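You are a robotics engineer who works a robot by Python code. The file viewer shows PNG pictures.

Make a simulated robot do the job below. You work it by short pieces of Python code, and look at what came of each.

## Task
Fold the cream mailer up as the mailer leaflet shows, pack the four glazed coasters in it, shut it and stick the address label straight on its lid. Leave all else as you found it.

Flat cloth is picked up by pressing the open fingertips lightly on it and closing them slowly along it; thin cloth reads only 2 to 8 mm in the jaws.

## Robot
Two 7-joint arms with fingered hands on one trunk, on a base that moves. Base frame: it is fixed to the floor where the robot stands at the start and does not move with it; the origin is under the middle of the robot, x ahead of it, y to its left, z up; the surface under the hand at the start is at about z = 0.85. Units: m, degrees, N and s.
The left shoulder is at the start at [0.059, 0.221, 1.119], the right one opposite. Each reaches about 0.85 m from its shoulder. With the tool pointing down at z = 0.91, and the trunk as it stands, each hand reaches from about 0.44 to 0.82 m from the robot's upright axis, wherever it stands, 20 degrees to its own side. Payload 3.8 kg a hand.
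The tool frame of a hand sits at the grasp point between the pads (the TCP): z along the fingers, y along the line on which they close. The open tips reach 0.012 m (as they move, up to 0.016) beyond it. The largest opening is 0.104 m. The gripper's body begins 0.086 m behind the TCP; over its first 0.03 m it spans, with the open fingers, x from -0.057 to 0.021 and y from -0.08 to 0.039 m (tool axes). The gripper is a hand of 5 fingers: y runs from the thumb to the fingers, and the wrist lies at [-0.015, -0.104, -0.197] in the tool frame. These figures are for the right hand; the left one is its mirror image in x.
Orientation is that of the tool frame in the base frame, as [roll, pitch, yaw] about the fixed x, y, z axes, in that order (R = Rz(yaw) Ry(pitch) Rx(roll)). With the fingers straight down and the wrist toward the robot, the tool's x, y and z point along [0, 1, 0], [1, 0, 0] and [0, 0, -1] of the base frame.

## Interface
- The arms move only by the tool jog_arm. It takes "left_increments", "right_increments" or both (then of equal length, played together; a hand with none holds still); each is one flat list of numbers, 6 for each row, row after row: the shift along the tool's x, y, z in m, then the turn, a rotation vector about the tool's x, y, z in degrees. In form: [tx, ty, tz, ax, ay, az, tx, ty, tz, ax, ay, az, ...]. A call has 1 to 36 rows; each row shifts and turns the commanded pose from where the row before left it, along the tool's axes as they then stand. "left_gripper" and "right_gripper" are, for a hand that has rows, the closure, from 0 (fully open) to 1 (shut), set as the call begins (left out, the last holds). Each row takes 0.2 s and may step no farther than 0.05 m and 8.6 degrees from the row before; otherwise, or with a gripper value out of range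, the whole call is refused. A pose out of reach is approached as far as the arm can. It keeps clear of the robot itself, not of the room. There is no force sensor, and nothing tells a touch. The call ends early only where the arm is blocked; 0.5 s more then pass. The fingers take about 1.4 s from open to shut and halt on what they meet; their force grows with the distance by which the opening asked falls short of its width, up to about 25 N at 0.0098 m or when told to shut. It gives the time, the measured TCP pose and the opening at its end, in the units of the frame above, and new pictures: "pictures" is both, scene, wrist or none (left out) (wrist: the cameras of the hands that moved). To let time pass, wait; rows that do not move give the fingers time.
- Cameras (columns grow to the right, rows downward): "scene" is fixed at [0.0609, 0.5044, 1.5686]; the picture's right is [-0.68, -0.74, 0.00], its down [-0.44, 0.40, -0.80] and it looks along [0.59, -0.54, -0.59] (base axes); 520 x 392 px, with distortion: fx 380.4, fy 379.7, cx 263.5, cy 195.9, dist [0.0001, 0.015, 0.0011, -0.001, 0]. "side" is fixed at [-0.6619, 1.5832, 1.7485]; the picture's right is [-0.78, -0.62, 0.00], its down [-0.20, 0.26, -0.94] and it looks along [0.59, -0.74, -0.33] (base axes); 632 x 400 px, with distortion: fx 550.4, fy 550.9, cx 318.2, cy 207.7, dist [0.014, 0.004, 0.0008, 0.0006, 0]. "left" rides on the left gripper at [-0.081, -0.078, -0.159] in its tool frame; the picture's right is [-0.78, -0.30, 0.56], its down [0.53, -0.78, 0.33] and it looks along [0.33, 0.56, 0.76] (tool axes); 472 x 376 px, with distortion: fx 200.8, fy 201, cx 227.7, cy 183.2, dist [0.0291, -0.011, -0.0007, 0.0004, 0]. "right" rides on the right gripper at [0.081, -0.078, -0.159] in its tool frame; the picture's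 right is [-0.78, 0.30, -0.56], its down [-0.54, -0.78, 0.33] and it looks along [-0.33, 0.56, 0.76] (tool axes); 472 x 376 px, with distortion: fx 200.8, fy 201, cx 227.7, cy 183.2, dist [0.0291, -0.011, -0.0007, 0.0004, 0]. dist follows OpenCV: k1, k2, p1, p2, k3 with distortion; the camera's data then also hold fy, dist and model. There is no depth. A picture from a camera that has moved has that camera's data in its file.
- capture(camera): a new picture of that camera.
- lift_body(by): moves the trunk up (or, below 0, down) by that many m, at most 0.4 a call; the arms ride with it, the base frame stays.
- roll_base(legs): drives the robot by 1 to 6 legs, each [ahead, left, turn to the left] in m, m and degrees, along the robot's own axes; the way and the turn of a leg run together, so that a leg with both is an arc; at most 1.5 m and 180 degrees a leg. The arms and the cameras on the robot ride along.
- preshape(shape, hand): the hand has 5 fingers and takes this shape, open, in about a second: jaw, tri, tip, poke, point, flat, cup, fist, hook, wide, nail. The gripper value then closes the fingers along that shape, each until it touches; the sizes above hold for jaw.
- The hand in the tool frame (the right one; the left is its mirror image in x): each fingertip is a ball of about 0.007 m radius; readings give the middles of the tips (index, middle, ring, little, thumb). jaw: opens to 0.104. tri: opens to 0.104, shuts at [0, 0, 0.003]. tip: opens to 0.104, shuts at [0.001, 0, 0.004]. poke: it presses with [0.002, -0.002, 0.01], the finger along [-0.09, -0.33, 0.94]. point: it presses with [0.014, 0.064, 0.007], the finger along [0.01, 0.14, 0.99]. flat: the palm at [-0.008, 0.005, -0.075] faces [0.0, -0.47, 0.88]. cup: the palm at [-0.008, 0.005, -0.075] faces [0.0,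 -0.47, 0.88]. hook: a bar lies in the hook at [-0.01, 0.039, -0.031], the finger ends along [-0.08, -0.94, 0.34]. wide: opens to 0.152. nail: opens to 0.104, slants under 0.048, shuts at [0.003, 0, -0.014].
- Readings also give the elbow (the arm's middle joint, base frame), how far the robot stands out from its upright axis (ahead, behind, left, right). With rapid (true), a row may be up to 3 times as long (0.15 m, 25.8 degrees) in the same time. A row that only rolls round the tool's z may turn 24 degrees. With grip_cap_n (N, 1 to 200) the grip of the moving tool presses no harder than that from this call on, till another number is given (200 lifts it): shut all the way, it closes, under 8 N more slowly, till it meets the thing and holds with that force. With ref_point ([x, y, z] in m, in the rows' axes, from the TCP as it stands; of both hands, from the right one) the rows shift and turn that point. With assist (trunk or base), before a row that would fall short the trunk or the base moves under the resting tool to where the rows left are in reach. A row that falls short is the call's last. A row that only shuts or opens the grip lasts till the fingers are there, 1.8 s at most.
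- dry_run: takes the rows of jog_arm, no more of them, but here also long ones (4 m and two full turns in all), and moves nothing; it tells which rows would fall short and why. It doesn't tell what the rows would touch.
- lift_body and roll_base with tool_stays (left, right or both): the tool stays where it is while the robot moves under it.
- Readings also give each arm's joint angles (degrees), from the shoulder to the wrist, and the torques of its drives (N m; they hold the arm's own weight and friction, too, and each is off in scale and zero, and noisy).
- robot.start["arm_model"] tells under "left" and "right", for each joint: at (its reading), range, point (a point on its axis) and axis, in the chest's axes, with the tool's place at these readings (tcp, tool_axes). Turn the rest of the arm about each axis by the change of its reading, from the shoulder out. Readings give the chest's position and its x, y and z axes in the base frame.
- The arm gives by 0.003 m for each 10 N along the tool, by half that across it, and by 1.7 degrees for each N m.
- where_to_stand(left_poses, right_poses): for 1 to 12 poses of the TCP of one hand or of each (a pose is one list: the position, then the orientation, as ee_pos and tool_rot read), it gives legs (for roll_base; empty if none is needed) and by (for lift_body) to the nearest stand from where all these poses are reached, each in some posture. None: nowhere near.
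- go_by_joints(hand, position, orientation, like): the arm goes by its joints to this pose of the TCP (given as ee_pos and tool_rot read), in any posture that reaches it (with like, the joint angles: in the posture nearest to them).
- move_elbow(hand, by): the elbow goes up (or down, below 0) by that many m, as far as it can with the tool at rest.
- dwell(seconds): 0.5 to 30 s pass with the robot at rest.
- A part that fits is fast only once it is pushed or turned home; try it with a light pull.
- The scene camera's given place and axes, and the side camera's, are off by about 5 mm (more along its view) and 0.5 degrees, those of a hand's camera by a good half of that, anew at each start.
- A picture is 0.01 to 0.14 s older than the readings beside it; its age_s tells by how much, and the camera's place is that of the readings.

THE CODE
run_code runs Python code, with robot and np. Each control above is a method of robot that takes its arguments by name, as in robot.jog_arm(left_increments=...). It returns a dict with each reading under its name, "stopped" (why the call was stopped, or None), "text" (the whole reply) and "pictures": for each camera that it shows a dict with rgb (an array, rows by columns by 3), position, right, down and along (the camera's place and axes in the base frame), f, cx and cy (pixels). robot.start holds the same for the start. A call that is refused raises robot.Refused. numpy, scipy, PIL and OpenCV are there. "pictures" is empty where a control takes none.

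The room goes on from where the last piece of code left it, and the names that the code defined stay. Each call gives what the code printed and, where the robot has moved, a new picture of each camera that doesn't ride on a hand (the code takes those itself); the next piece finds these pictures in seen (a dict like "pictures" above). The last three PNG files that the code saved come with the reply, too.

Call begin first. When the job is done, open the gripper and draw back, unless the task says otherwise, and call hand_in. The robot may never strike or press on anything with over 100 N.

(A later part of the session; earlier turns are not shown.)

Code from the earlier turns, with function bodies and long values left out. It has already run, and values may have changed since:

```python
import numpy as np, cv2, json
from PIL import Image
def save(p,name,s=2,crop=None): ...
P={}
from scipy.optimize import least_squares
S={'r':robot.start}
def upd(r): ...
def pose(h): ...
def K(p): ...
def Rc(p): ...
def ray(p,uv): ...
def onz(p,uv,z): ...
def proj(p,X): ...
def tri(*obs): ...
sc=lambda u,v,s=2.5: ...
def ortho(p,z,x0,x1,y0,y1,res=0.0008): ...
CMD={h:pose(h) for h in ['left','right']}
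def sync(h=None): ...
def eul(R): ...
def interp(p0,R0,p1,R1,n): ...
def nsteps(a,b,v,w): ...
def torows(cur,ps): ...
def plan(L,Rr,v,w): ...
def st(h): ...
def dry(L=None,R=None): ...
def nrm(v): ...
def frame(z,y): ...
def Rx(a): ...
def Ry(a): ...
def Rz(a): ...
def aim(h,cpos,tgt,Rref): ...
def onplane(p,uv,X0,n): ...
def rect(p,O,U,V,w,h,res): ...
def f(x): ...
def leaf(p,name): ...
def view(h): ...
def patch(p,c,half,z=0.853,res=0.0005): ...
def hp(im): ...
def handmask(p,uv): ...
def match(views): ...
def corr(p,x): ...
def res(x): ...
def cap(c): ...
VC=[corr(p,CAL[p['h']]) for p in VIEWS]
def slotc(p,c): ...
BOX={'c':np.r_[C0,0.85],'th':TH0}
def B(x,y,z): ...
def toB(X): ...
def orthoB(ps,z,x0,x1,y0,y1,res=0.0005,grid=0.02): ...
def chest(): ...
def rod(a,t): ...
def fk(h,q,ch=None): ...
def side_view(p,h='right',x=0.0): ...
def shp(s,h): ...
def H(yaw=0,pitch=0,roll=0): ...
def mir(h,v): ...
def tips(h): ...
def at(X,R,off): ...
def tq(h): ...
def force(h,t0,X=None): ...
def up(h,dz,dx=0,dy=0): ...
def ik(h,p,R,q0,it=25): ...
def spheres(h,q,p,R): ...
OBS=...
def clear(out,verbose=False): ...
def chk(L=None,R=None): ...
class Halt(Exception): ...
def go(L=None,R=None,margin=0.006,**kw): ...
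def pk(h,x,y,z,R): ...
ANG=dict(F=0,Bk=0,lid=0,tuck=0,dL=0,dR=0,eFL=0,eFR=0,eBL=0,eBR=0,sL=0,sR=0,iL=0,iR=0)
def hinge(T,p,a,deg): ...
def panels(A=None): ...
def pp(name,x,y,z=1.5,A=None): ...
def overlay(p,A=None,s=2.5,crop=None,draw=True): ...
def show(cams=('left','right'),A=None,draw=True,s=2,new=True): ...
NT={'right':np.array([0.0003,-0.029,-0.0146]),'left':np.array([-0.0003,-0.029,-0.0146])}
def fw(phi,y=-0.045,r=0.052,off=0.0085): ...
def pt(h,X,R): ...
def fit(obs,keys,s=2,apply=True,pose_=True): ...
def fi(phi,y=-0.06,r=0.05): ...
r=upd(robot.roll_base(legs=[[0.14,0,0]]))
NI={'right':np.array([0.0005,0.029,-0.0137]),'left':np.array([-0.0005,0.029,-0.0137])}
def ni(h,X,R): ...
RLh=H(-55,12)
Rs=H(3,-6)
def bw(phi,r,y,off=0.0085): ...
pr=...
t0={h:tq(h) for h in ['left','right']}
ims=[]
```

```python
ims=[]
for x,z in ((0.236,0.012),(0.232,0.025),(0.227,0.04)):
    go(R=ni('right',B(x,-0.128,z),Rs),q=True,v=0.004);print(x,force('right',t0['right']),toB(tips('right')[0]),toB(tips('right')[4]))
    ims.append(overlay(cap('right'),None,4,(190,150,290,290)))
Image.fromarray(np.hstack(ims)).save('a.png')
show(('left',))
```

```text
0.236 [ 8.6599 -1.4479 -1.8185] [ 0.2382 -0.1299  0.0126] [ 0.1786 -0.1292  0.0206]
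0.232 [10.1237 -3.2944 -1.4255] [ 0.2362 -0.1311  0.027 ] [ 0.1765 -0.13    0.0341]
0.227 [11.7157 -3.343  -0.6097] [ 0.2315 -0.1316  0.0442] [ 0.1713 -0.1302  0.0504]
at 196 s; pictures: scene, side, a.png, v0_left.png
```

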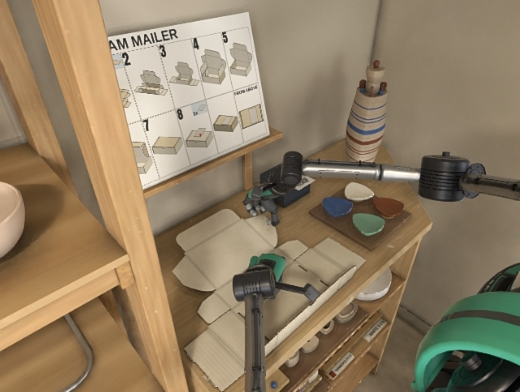

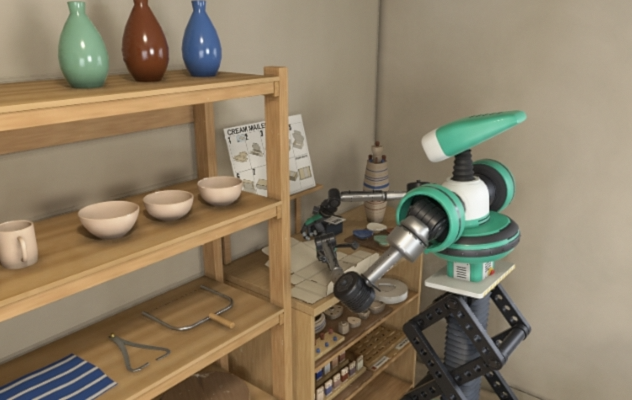

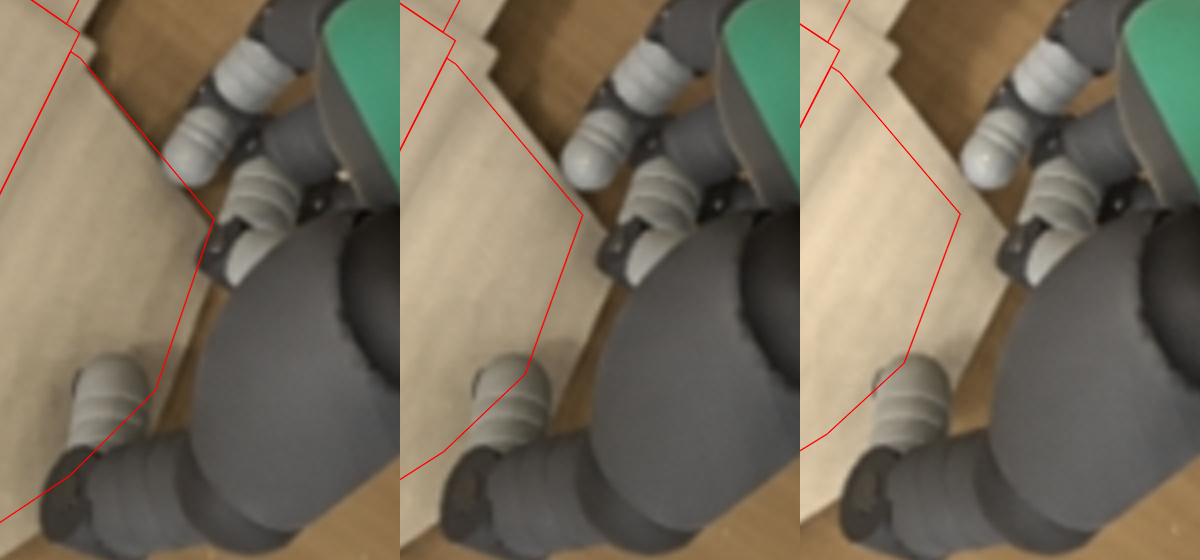

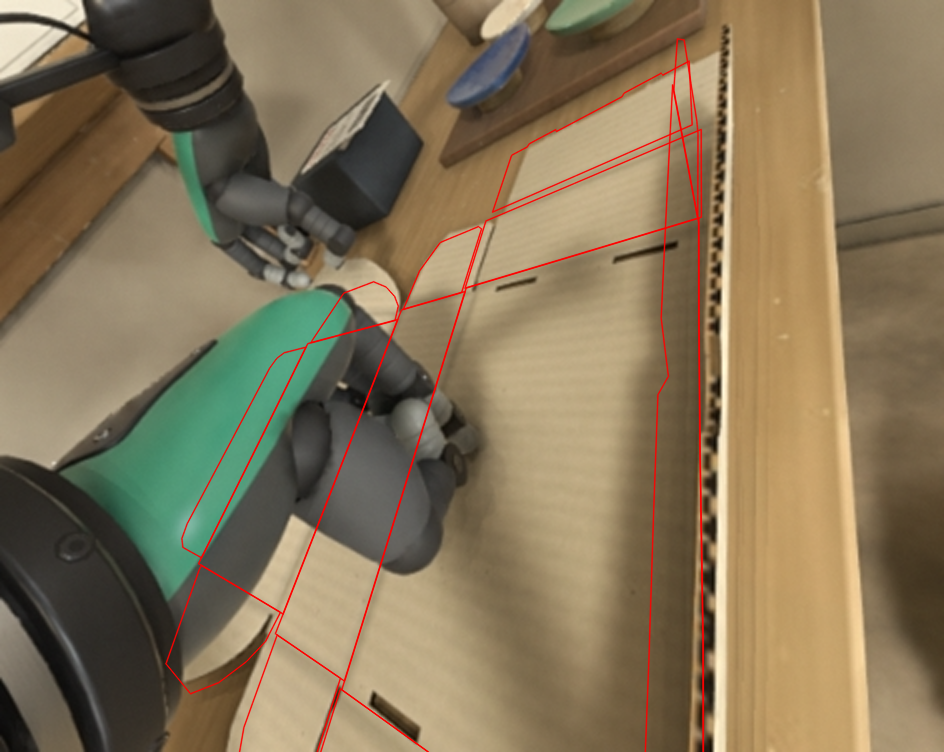

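```python
def arcp(a,r,x0=0.060,y=-0.128): f=np.radians(a);return B(x0+r*np.cos(f),y,0.0015+r*np.sin(f))
go(R=[ni('right',arcp(20,0.170),H(3,-10)),ni('right',arcp(30,0.168),H(3,-17))],v=0.005,w=2)
print(toB(tips('right')[0]))
Image.fromarray(overlay(cap('right'),dict(Bk=25,lid=10),2)).save('a.png')
go(R=[ni('right',arcp(40,0.166),H(3,-24)),ni('right',arcp(50,0.164),H(3,-30))],v=0.005,w=2)
print(toB(tips('right')[0]))
show(('left','right'),dict(Bk=40,lid=15))
```

```text
right p [ 0.6286 -0.047   0.9317] err mm [0.1 1.3 0.8] rot err [ 0.  -0.5 -0.4] w 0.037 q [79.7, 9.2, -68.9, 49.8, 55.0, -77.2, 35.3] elb [0.3119, -0.2384, 1.1407]
[ 0.1978 -0.1254  0.0897]
right p [ 0.5889 -0.0489  0.9808] err mm [0.6 1.9 1. ] rot err [ 0.1 -0.2 -0.2] w 0.0433 q [84.4, 6.4, -65.1, 45.3, 62.0, -92.8, 31.5] elb [0.3133, -0.2296, 1.1655]
[ 0.1662 -0.1257  0.1286]
at 203 s; pictures: scene, side, a.png, v0_left.png, v1_right.png
```

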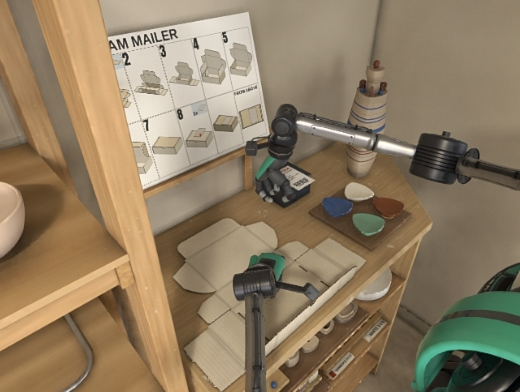

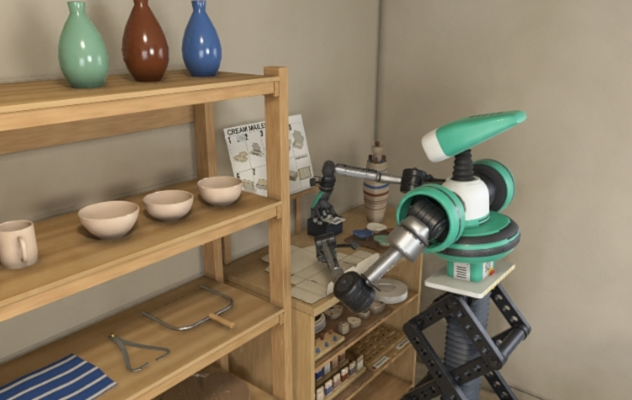

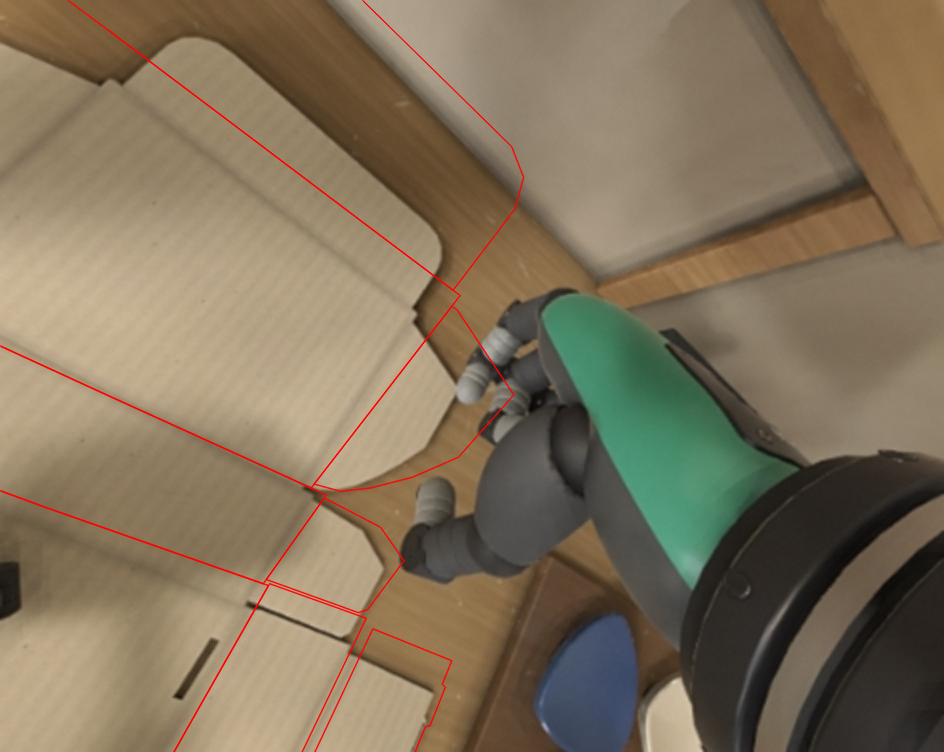

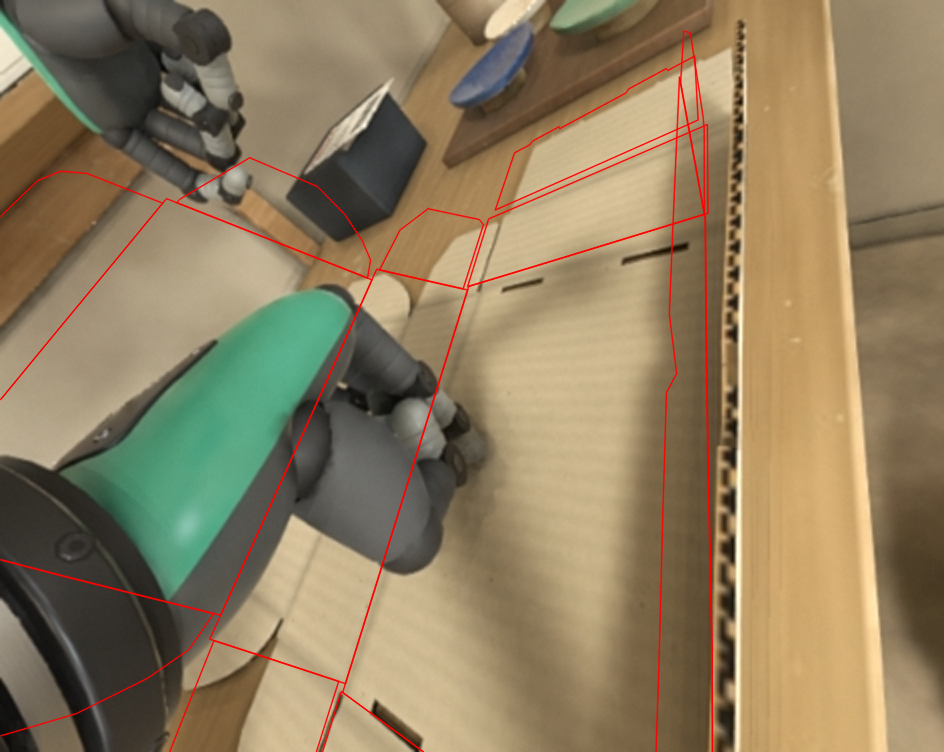

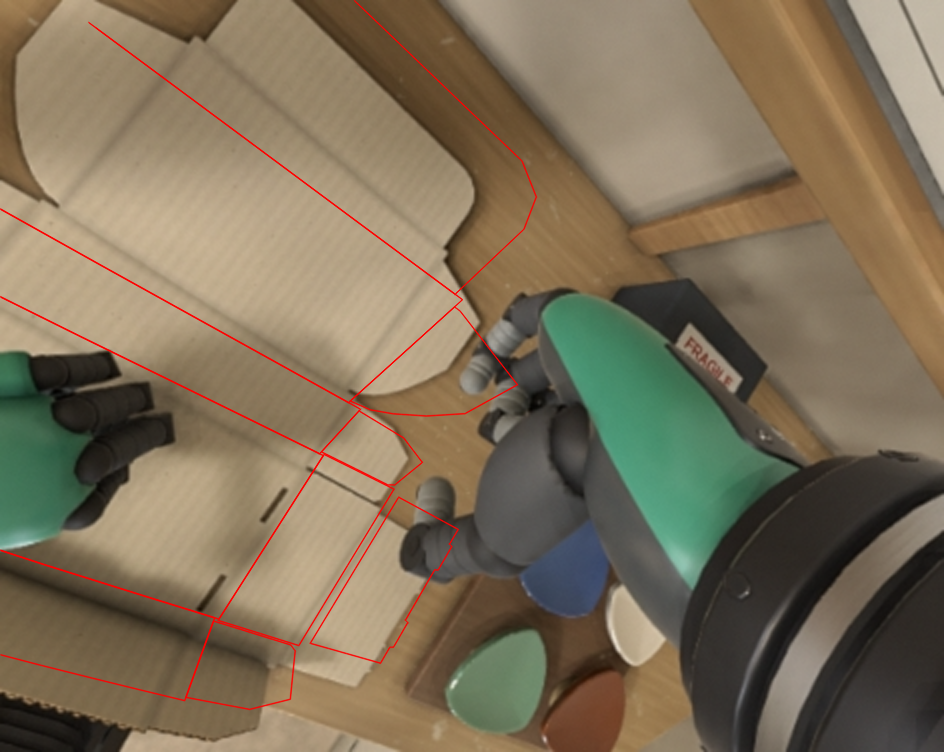

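```python
fit([('right','floor',35,-102,274,505),('right','floor',-35,-102,211,594),('left','floor',35,-102,523,285),('left','floor',-35,-102,655,254),('left','floor',35,102,396,720),('left','F',(-128,10),(-128,100),729,600),('left','F',(-128,-10),(-128,-100),738,250)],['F'])
go(L=up('left',0.10),R=([0.55,-0.17,1.03],H(20,10)),q=True)
go(L=([0.45,0.10,1.0],H(-20,10)),q=True)
r=upd(robot.roll_base(legs=[[-0.08,0,0]]));sync();print(r['robot x, y, heading'])
shp('jaw','left');go(gl=0.5,q=True)
def HB(yaw=0,pitch=0,roll=0): return H(yaw+BOX['th'],pitch,roll)
g=pp('F',-106,30);print(g)
go(L=(g+[0,0,0.06],HB(0,0)))
show(('left','right'))
```

```text
{'c': array([0.4386, 0.0726, 0.85  ]), 'th': np.float64(1.3455849843162957)} {'F': np.float64(81.3)} res [ 1.9 -1.3  2.8 -2.  -0.7 -2.9  0.  -4.3  0.9  1.7 -4.1 -3.4]
[-0.0897, -0.0011, 0.0]
[0.3659 0.1009 0.891 ]
left p [0.3644 0.1011 0.9523] err mm [-1.5  0.2  1.3] rot err [-0.1  0.1  0.2] w 0.0517 q [38.6, 33.3, -42.1, 125.9, 21.4, -99.6, 53.0] elb [0.1051, 0.3629, 1.0058]
at 213 s; pictures: scene, side, v0_left.png, v1_right.png
```

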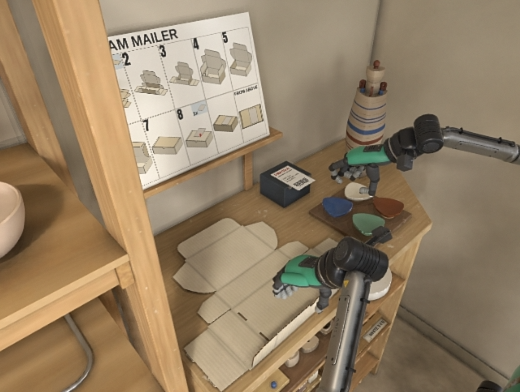

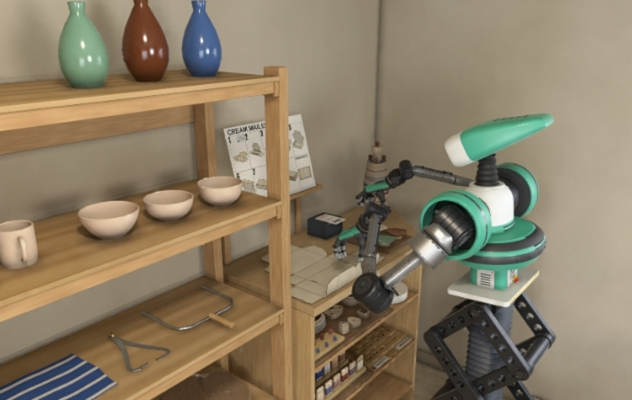

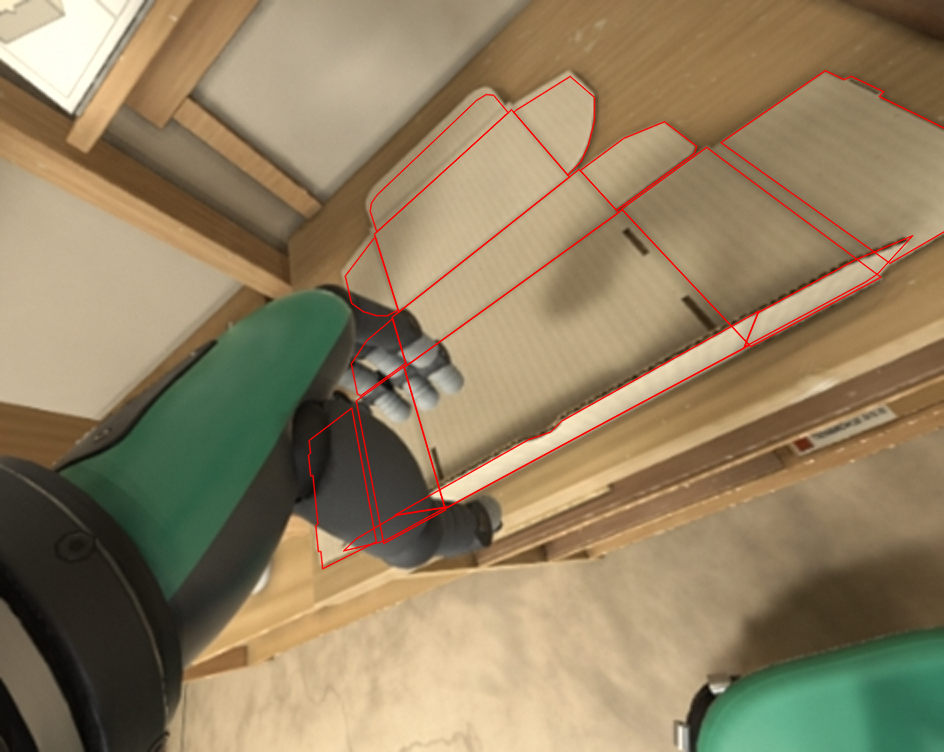

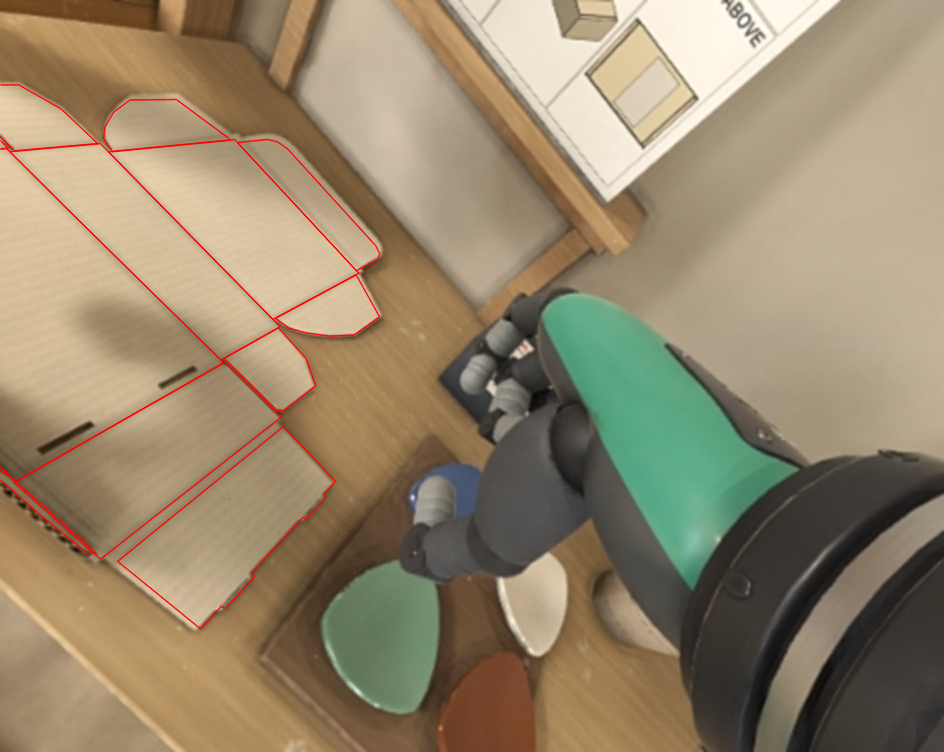

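```python
go(L=(g,HB(0,8)),v=0.012,q=True)
go(gl=1,cap=20);upd(robot.dwell(seconds=0.8));print(S['r']['left_width'],S['r']['left_fingertips'])
def rot_about(ps,X,ax,deg):
    Q=rod(nrm(ax),np.radians(deg));return (X+Q@(ps[0]-X),Q@ps[1])
G0=CMD['left'];yb=Rz(BOX['th'])[:,1];hF=B(-0.066,0,0.0015)
go(L=[rot_about(G0,hF,yb,-a) for a in (8,16,24)],w=3)
print(S['r']['left_width'])
show(('left','right','scene'))
```

```text
left p [0.365  0.102  0.8916] err mm [-0.9  1.1  0.6] rot err [ 0.  -0.1  0.3] w 0.0 q [29.1, 37.8, -47.7, 126.3, 6.4, -85.3, 58.0] elb [0.0645, 0.3831, 0.9895]
0.0 [[-0.0062, 0.004, 0.0047], [0.0105, 0.0024, 0.0045], [0.0269, 0.0005, -0.0006], [0.0418, -0.0001, -0.0129], [-0.0012, -0.0096, 0.003]]
left p [0.3484 0.1013 0.8878] err mm [-1.9  0.7  2.6] rot err [ 0.2 -0.4  0.2] w 0.0 q [17.1, 43.9, -57.0, 131.0, -32.3, -72.3, 75.0] elb [0.0092, 0.4039, 0.9845]
0.0
at 220 s; pictures: scene, side, v0_left.png, v1_right.png, v2_scene.png
```

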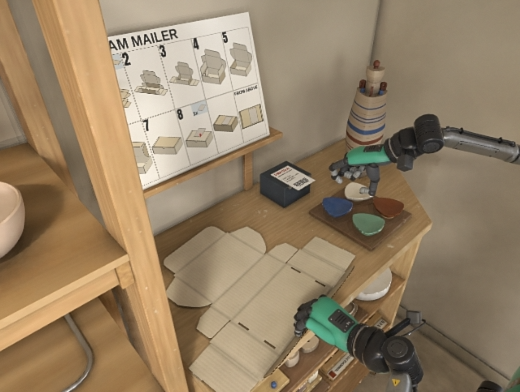

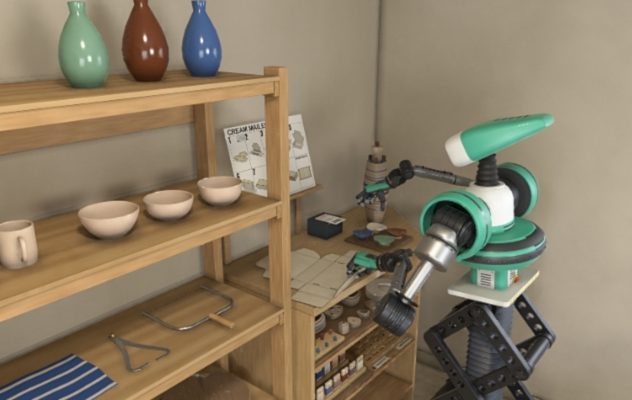

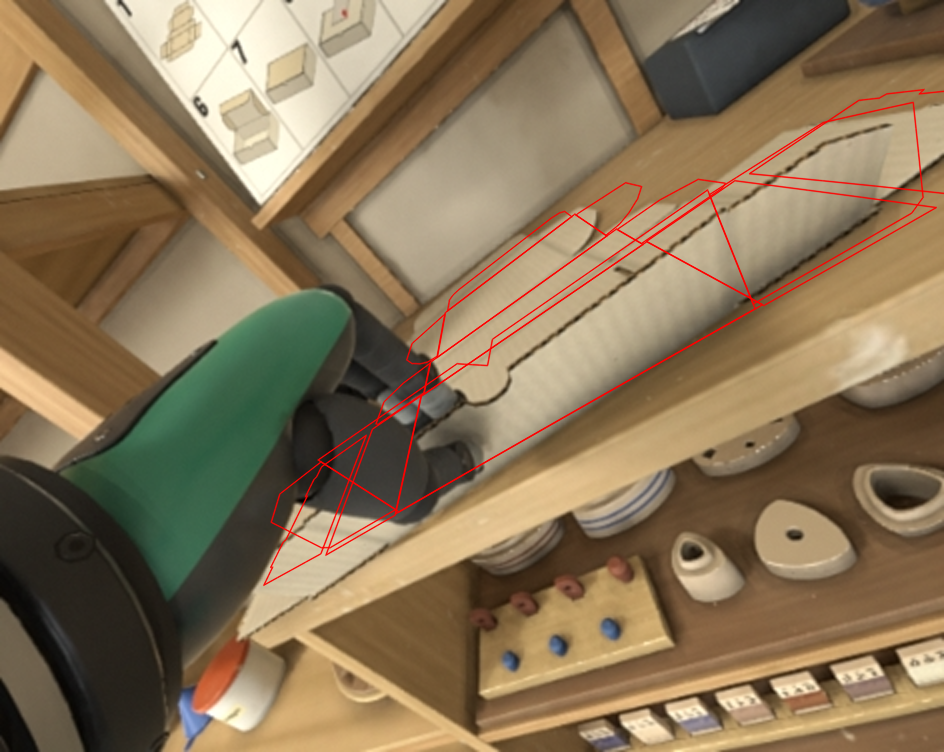

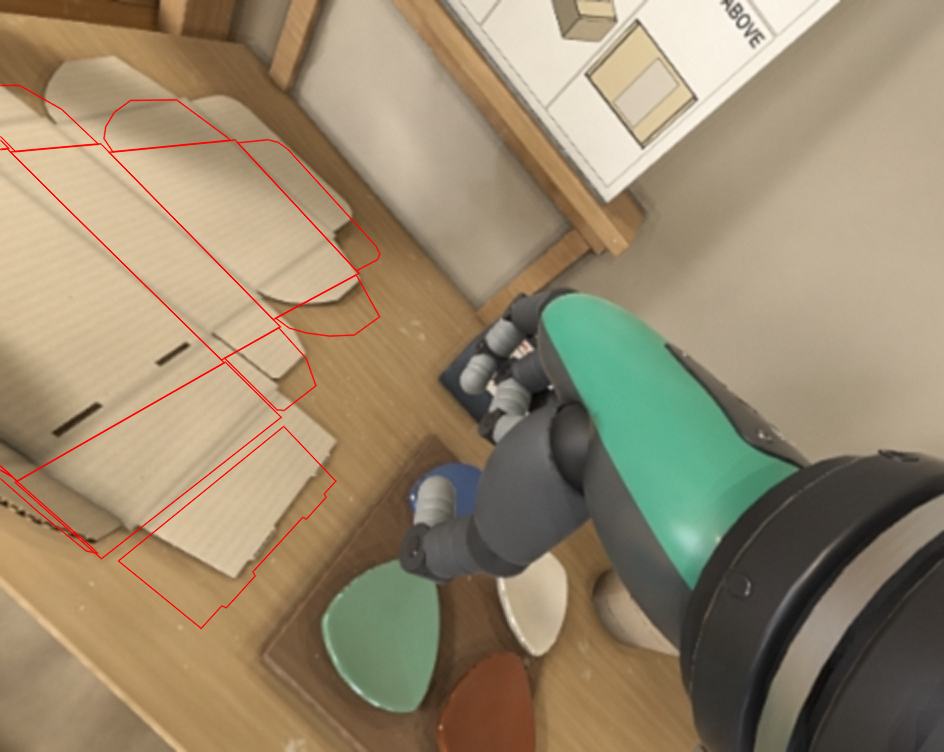

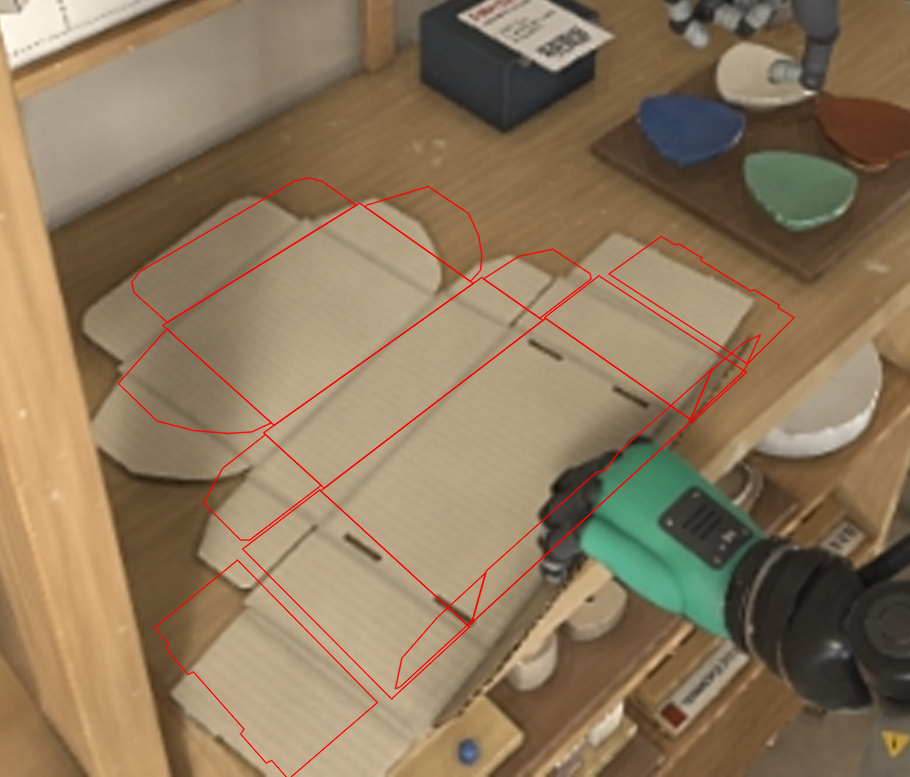

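```python
G1=rot_about(G0,G0[0],[0,0,1],-10)
go(L=(G1[0]+[0.005,-0.005,0.01],G1[1]),w=3,v=0.01,q=True)
go(L=(G1[0]+[0.015,-0.01,0.10],Ry(-5)@G1[1]),w=3,v=0.012)
show(('left','right','scene'))
```

```text
left p [0.3796 0.0916 0.992 ] err mm [-1.3  0.7  1. ] rot err [ 0.  -0.3  0.1] w 0.0 q [41.1, 40.3, -44.3, 131.8, 19.9, -87.2, 49.8] elb [0.1004, 0.395, 1.0229]
at 224 s; pictures: scene, side, v0_left.png, v1_right.png, v2_scene.png
```

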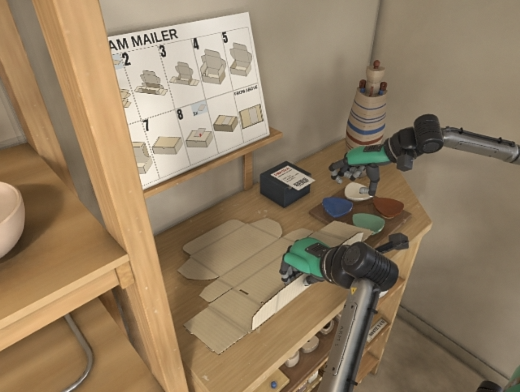

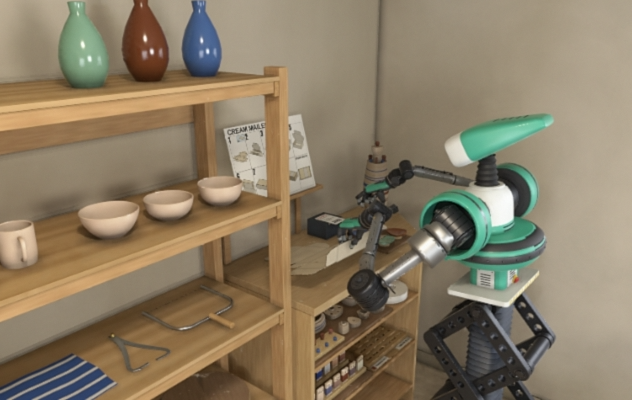

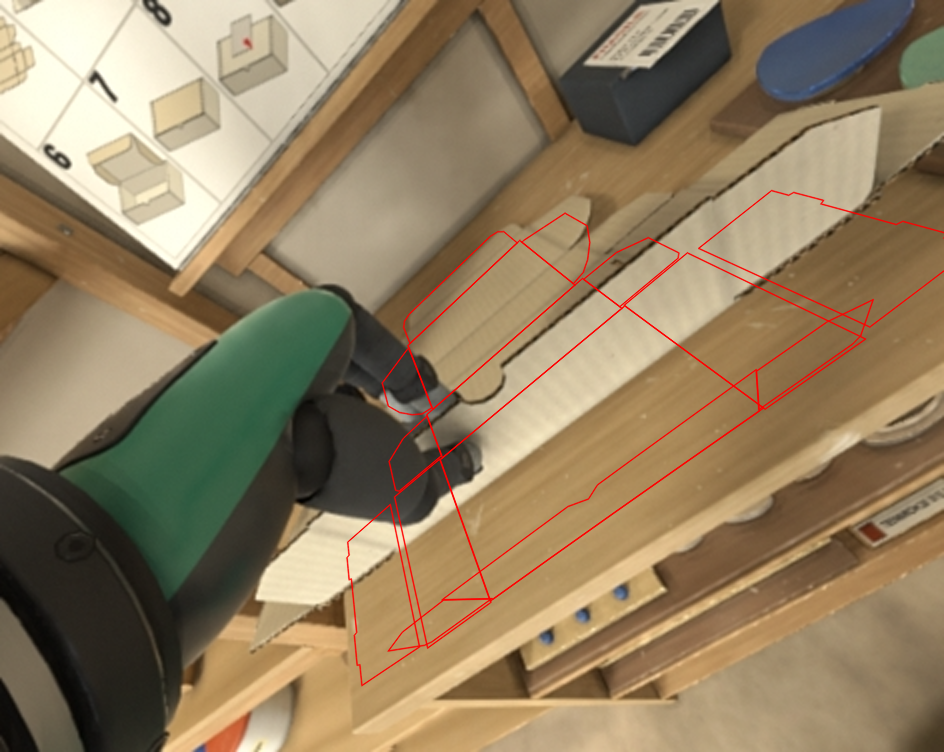

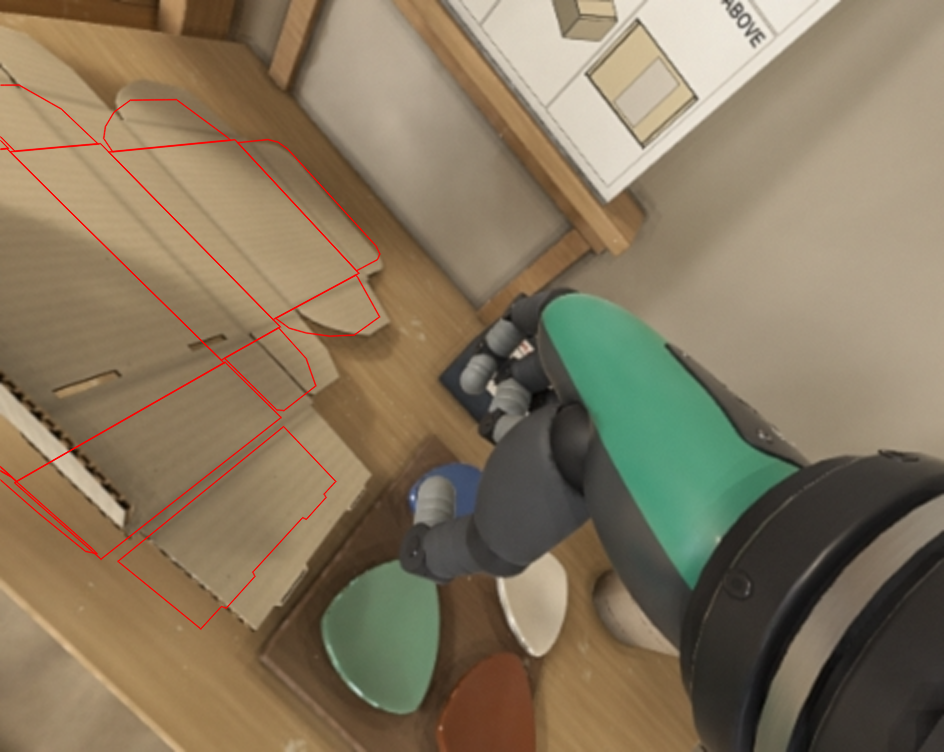

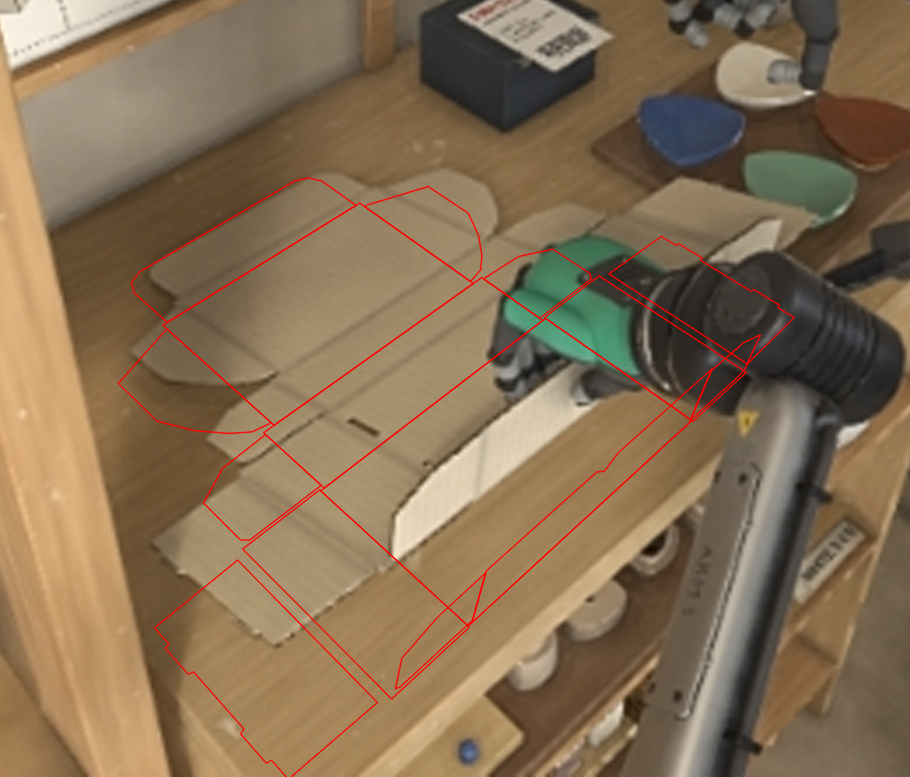

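```python
BOX['tilt']=np.zeros(2)
def RB(): return Rz(BOX['th'])@Ry(BOX['tilt'][1])@Rx(BOX['tilt'][0])
def B(x,y,z): return BOX['c']+RB()@np.array([x,y,z],float)
def toB(X): return RB().T@(np.array(X)-BOX['c'])
def flat(): BOX['tilt']=np.zeros(2);BOX['c'][2]=0.85
def fit(obs,keys,s=2,apply=True,dof=3):
    c0=BOX['c'].copy();th0=BOX['th'];ti0=BOX['tilt'].copy();mask=np.array({0:[0]*6,3:[1,1,1,0,0,0],6:[1]*6}[dof])
    def f(x):
        y=x[:6]*mask;BOX['c']=c0+y[[0,1,3]]/1000;BOX['th']=float(th0+y[2]);BOX['tilt']=ti0+y[4:6]
        A={k:ANG[k]+x[6+i] for i,k in enumerate(keys)};r=[]
        for o in obs:
            p=P[o[0]] if isinstance(o[0],str) else o[0];uv=np.array(sc(o[4],o[5],s))
            if p['h']=='scene': uv=np.array(sc(o[4],o[5],3.5))+[140,170]
            if p['h']=='side': uv=np.array(sc(o[4],o[5],6))+[260,190]
            z=o[6] if len(o)>6 else (3 if o[1]=='floor' else 1.5)
            if isinstance(o[2],tuple):
                a=proj(p,pp(o[1],*o[2],z,A))[0];b=proj(p,pp(o[1],*o[3],z,A))[0];d=nrm(b-a);r.append(d[0]*(uv-a)[1]-d[1]*(uv-a)[0])
            else: r+=list(proj(p,pp(o[1],o[2],o[3],z,A))[0]-uv)
        return np.r_[r,x*0.01]
    so=least_squares(f,np.zeros(6+len(keys)),loss='soft_l1',f_scale=2);r=f(so.x)
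    A={k:round(float(ANG[k]+so.x[6+i]),1) for i,k in enumerate(keys)};print(BOX,A,'res',np.round(r[:-len(so.x)],1))
    if apply: ANG.update(A)
    else: BOX['c']=c0;BOX['th']=th0;BOX['tilt']=ti0
BOX['c']=np.array([0.45,0.06,0.92]);BOX['tilt']=np.array([0,20.])
fit([('right','floor',35,-102,208,343),('right','floor',-35,-102,86,383),('right','iR',61,-239,371,477),('right','iR',-61,-239,254,629),('right','eBR',111,-167,337,380),('right','dR',232,-150,390,322),('right','lid',256,-96,382,269),
('scene','floor',35,102,363,428),('scene','iL',61,239,152,543),('scene','iL',-61,239,276,644),('scene','dL',232,150,130,352),('scene','dR',232,-150,445,168),('scene','iR',61,-239,682,178),('scene','eBL',111,167,207,438),('left','F',-128,-10,502,366),('left','eFR',-111,-167,878,106),('left','dR',232,-150,587,197)],['F','Bk','lid','sL','sR'],dof=6)
for a in [('eBR',90,-167),('eBR',126,-120),('dR',162,-137),('dR',186,-150),('dR',232,-150),('iR',0,-239),('tuck',314,0),('floor',-66,0)]:print(a,pp(*a))
show(('right','scene'),new=False)
```

```text
{'c': array([0.4412, 0.0634, 0.9282]), 'th': 0.3939214389663239, 'tilt': array([ 1.604 , 18.1414])} {'F': 70.6, 'Bk': 0.5, 'lid': 7.6, 'sL': -0.3, 'sR': 1.3} res [-0.3  0.3  1.3  0.3 -0.  -1.   0.2  0.9 -0.1 -0.5  0.2 -0.7 -6.8  4.1  0.3 -0.2 -0.6  0.1 -0.7  0.3  0.2 -0.8  0.6  0.   0.1  0.3  0.4  1.  -1.  -0.3  0.5
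  0.5 -7.6 -1.2]
('eBR', 90, -167) [ 0.5269 -0.103   0.8974]
('eBR', 126, -120) [ 0.5613 -0.0558  0.8877]
('dR', 162, -137) [ 0.5967 -0.0727  0.8808]
('dR', 186, -150) [ 0.6203 -0.0856  0.8762]
('dR', 232, -150) [ 0.6656 -0.0855  0.8682]
('iR', 0, -239) [ 0.4421 -0.1756  0.9261]
('tuck', 314, 0) [0.7466 0.0647 0.8579]
('floor', -66, 0) [0.3789 0.0629 0.9502]
at 224 s; pictures: v0_right.png, v1_scene.png
```

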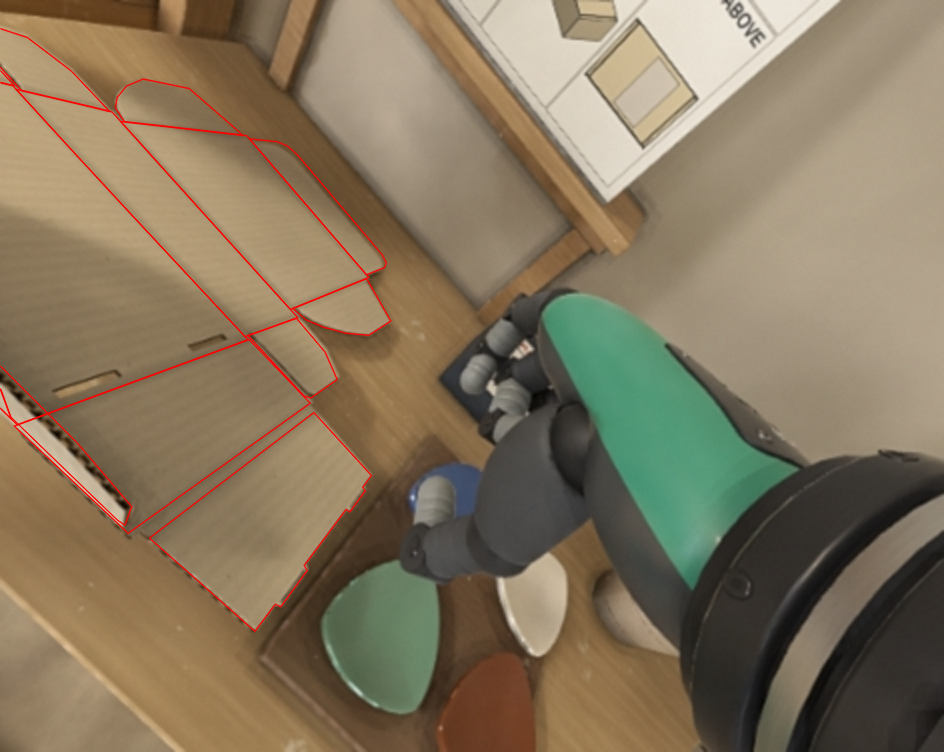

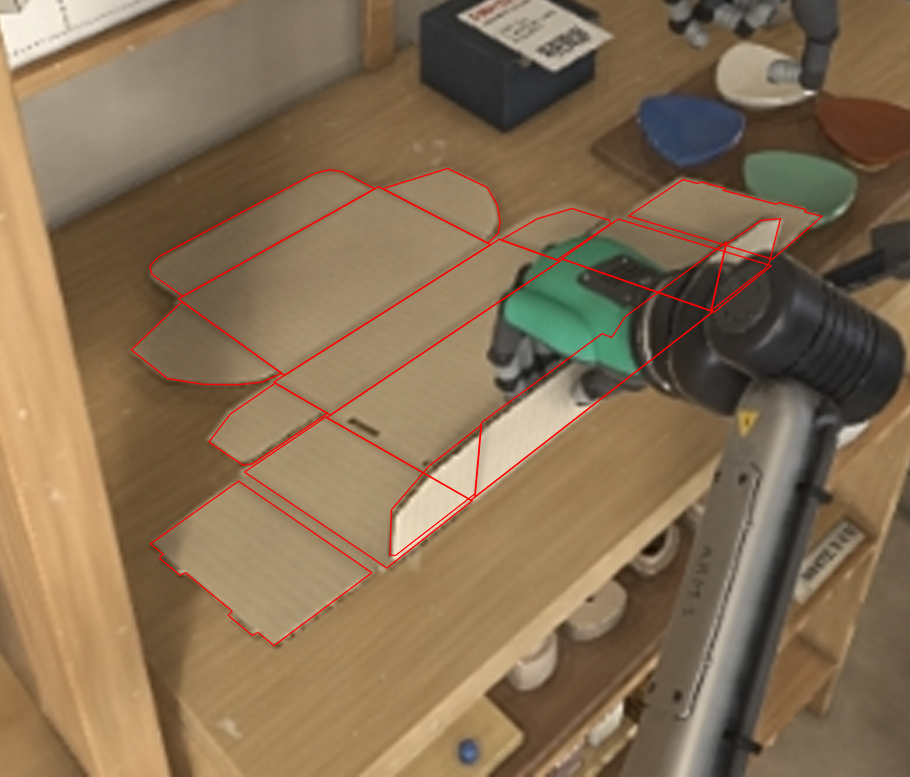

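```python
LAB=[]
for a,b,c in zip([(410,386),(504,447),(446,592),(317,524)],[(445,196),(523,281),(474,371),(368,274)],[(677,437),(722,412),(788,451),(744,477)]):
    X,e=tri((VC[11],sc(*a)),(VC[10],sc(*b)),(VC[12],sc(*c)));LAB.append(X);print(X,e)
LAB=np.array(LAB);print([np.linalg.norm(LAB[i]-LAB[i-1]) for i in range(4)])
print('disp',tri((VC[11],sc(283,511)),(VC[10],sc(312,289)),(VC[12],sc(709,519))),tri((VC[11],sc(398,349)),(VC[10],sc(433,163)),(VC[12],sc(651,435))))
print('blue apex',tri((VC[11],sc(368,683)),(VC[10],sc(383,430))),'blue left',tri((VC[11],sc(192,828)),(VC[10],sc(246,491))),'board',tri((VC[11],sc(277,636)),(VC[10],sc(300,385))))
go(L=up('left',0.045),v=0.012)
show(('right','scene'),draw=False)
```

```text
[ 0.761  -0.1889  0.9241] [0.0007, 0.0007, 0.0005]
[ 0.7567 -0.2633  0.9291] [0.0007, 0.0011, 0.0009]
[ 0.6478 -0.2652  0.9241] [0.0004, 0.0004, 0.0003]
[ 0.6495 -0.1893  0.9218] [0.0004, 0.0005, 0.0003]
[np.float64(0.11153795819512725), np.float64(0.07465382240356751), np.float64(0.108987300272588), np.float64(0.07590858840801637)]
disp (array([ 0.6818, -0.1693,  0.851 ]), [0.0018, 0.0006, 0.0012]) (array([ 0.7863, -0.1695,  0.9214]), [0.0009, 0.0012, 0.0014])
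blue apex (array([ 0.5994, -0.2516,  0.8891]), [0.0041, 0.0041]) blue left (array([ 0.5278, -0.2152,  0.8875]), [0.0007, 0.0007]) board (array([ 0.6113, -0.2039,  0.8589]), [0.0023, 0.0023])
left p [0.3785 0.0924 1.0378] err mm [-2.4  1.5  1.8] rot err [ 0.  -0.3  0.1] w 0.0 q [47.1, 38.4, -41.8, 132.4, 25.4, -93.5, 48.7] elb [0.1255, 0.3866, 1.0381]
at 225 s; pictures: scene, side, v0_right.png, v1_scene.png
```

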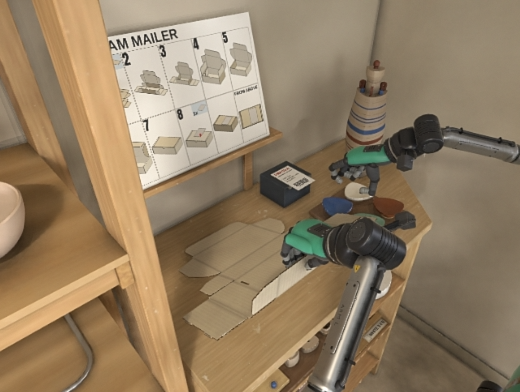

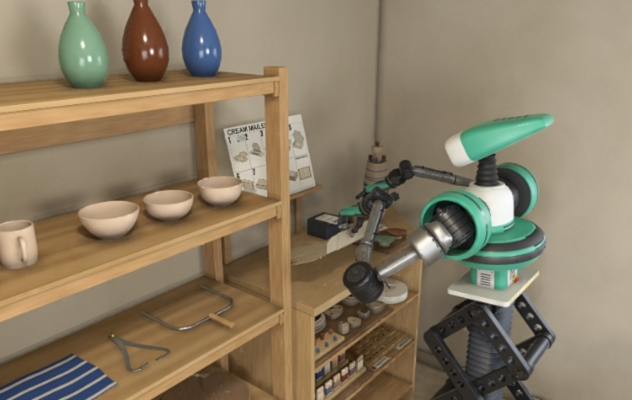

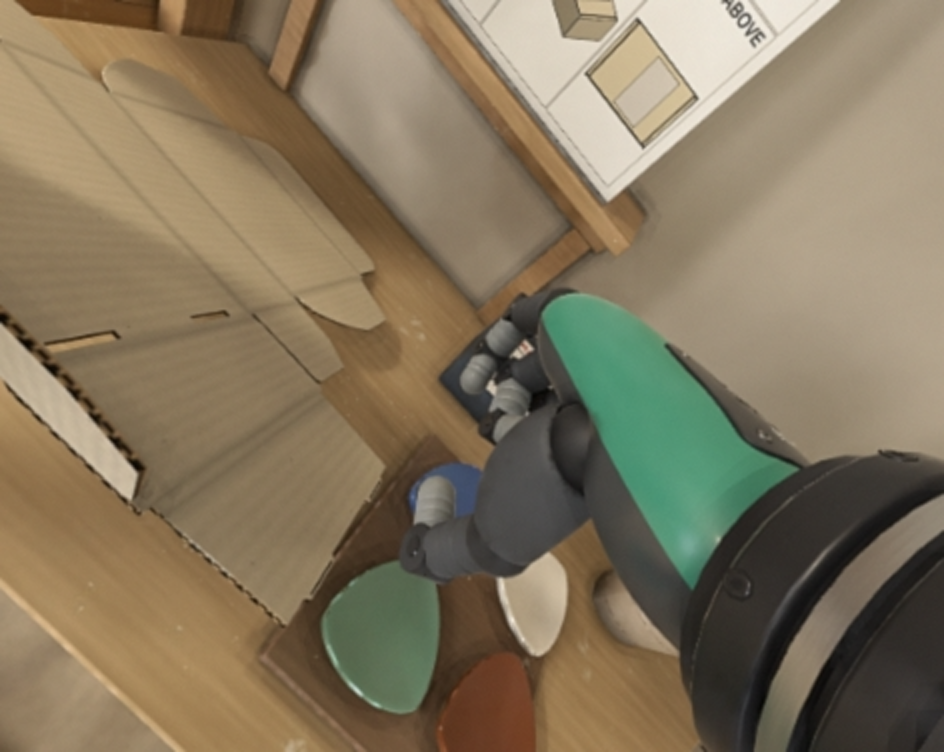

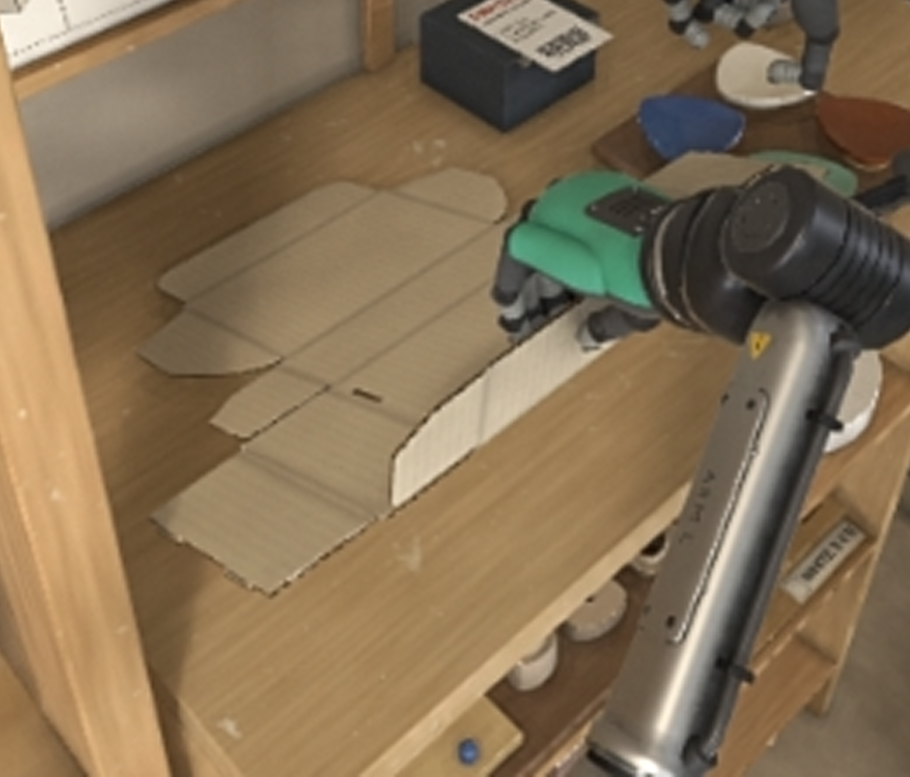

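```python
OBS['disp']=([0.645,-0.29,0.85],[0.8,-0.165,0.93]);OBS['coasters']=([0.39,-0.42,0.85],[0.615,-0.205,0.893])
fit([('right','floor',35,-102,210,315),('right','floor',-35,-102,82,340),('right','iR',61,-239,386,467),('right','iR',-61,-239,283,624),('right','eBR',111,-167,343,367),('right','dR',232,-150,385,319),('right','lid',256,-96,374,270),('right','dR',186,-150,368,329),
('scene','floor',35,102,367,395),('scene','iL',61,239,149,518),('scene','iL',-61,239,271,595),('scene','dL',232,150,136,351),('scene','dR',232,-150,452,168),('scene','eBL',111,167,209,421),('scene','eFL',-111,167,392,457)],['F','Bk','lid','sL','sR'],dof=6)
for a in [('eBR',90,-167),('eBR',126,-120),('dR',162,-137),('dR',186,-150),('dR',232,-150),('iR',61,-239),('tuck',314,0),('floor',-66,0)]:print(a,pp(*a))
def nt(h,X,R): return at(X,R,NT[h])
Rt=H(80,27)
d=pp('dR',200,-150)
pr=[nt('right',[d[0],d[1]-0.03,0.98],Rt),nt('right',[d[0],d[1]-0.018,0.871],Rt),nt('right',[d[0],d[1]+0.012,0.871],Rt)]
chk(R=pr);dry(R=pr);print([ (s[0],np.round(s[1],3)) for s in spheres('right',S['r']['right_joint angles'],*pr[1]) if s[0] in('cam','flange','wrist')])
```

```text
{'c': array([0.4376, 0.0645, 0.9661]), 'th': 0.8755253725548127, 'tilt': array([ 1.8801, 24.4884])} {'F': 62.0, 'Bk': 0.6, 'lid': 6.5, 'sL': -0.5, 'sR': 1.1} res [-0.   0.3  0.4  0.  -0.3 -0.8  0.3  0.7 -0.5  0.1  1.3 -1.1 -5.5  1.8  0.1 -0.6 -0.2  0.1 -0.4 -0.  -0.7  0.4 -0.4 -0.6  0.6 -0.7  0.2  0.5  0.3 -0.3]
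('eBR', 90, -167) [ 0.5205 -0.1012  0.9254]
('eBR', 126, -120) [ 0.5533 -0.0537  0.9122]
('dR', 162, -137) [ 0.5876 -0.0703  0.9007]
('dR', 186, -150) [ 0.6105 -0.0831  0.8931]
('dR', 232, -150) [ 0.6544 -0.0826  0.8794]
('iR', 61, -239) [ 0.4951 -0.1736  0.9373]
('tuck', 314, 0) [0.7324 0.0682 0.8594]
('floor', -66, 0) [0.3781 0.0636 0.9948]
{'right ledge': (0.022, 10, 'palm'), 'right disp': (0.003, 16, 'palm'), 'right reach': (np.float64(-0.05613442787721605), 16, [np.float64(66.0), np.float64(9.0), np.float64(-35.0), np.float64(26.0), np.float64(97.0), np.float64(-61.0), np.float64(-91.0)])} {'right': array([ 65.,   6., -30.,  26.,  92., -60., -90.])}
right hand would fall short: row 2, 3, 4 (row 2: the arm is stretched; short by 0.031 m and 10.0 degrees; the last pose is in reach with the trunk moved by -0.25 m; with assist the robot looks for a place from which the rows are in reach)
right fingertips at the last pose, as now bent (base frame): [[0.63, -0.019, 0.899], [0.632, -0.064, 0.913], [0.646, -0.073, 0.919], [0.656, -0.079, 0.925], [0.62, -0.071, 0.873]]
[('wrist', array([ 0.597, -0.234,  0.99 ])), ('wrist', array([ 0.629, -0.268,  1.009])), ('flange', array([ 0.619, -0.216,  0.982])), ('flange', array([ 0.622, -0.198,  0.973])), ('cam', array([ 0.52 , -0.202,  0.983]))]
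at 225 s; pictures: scene, side
```

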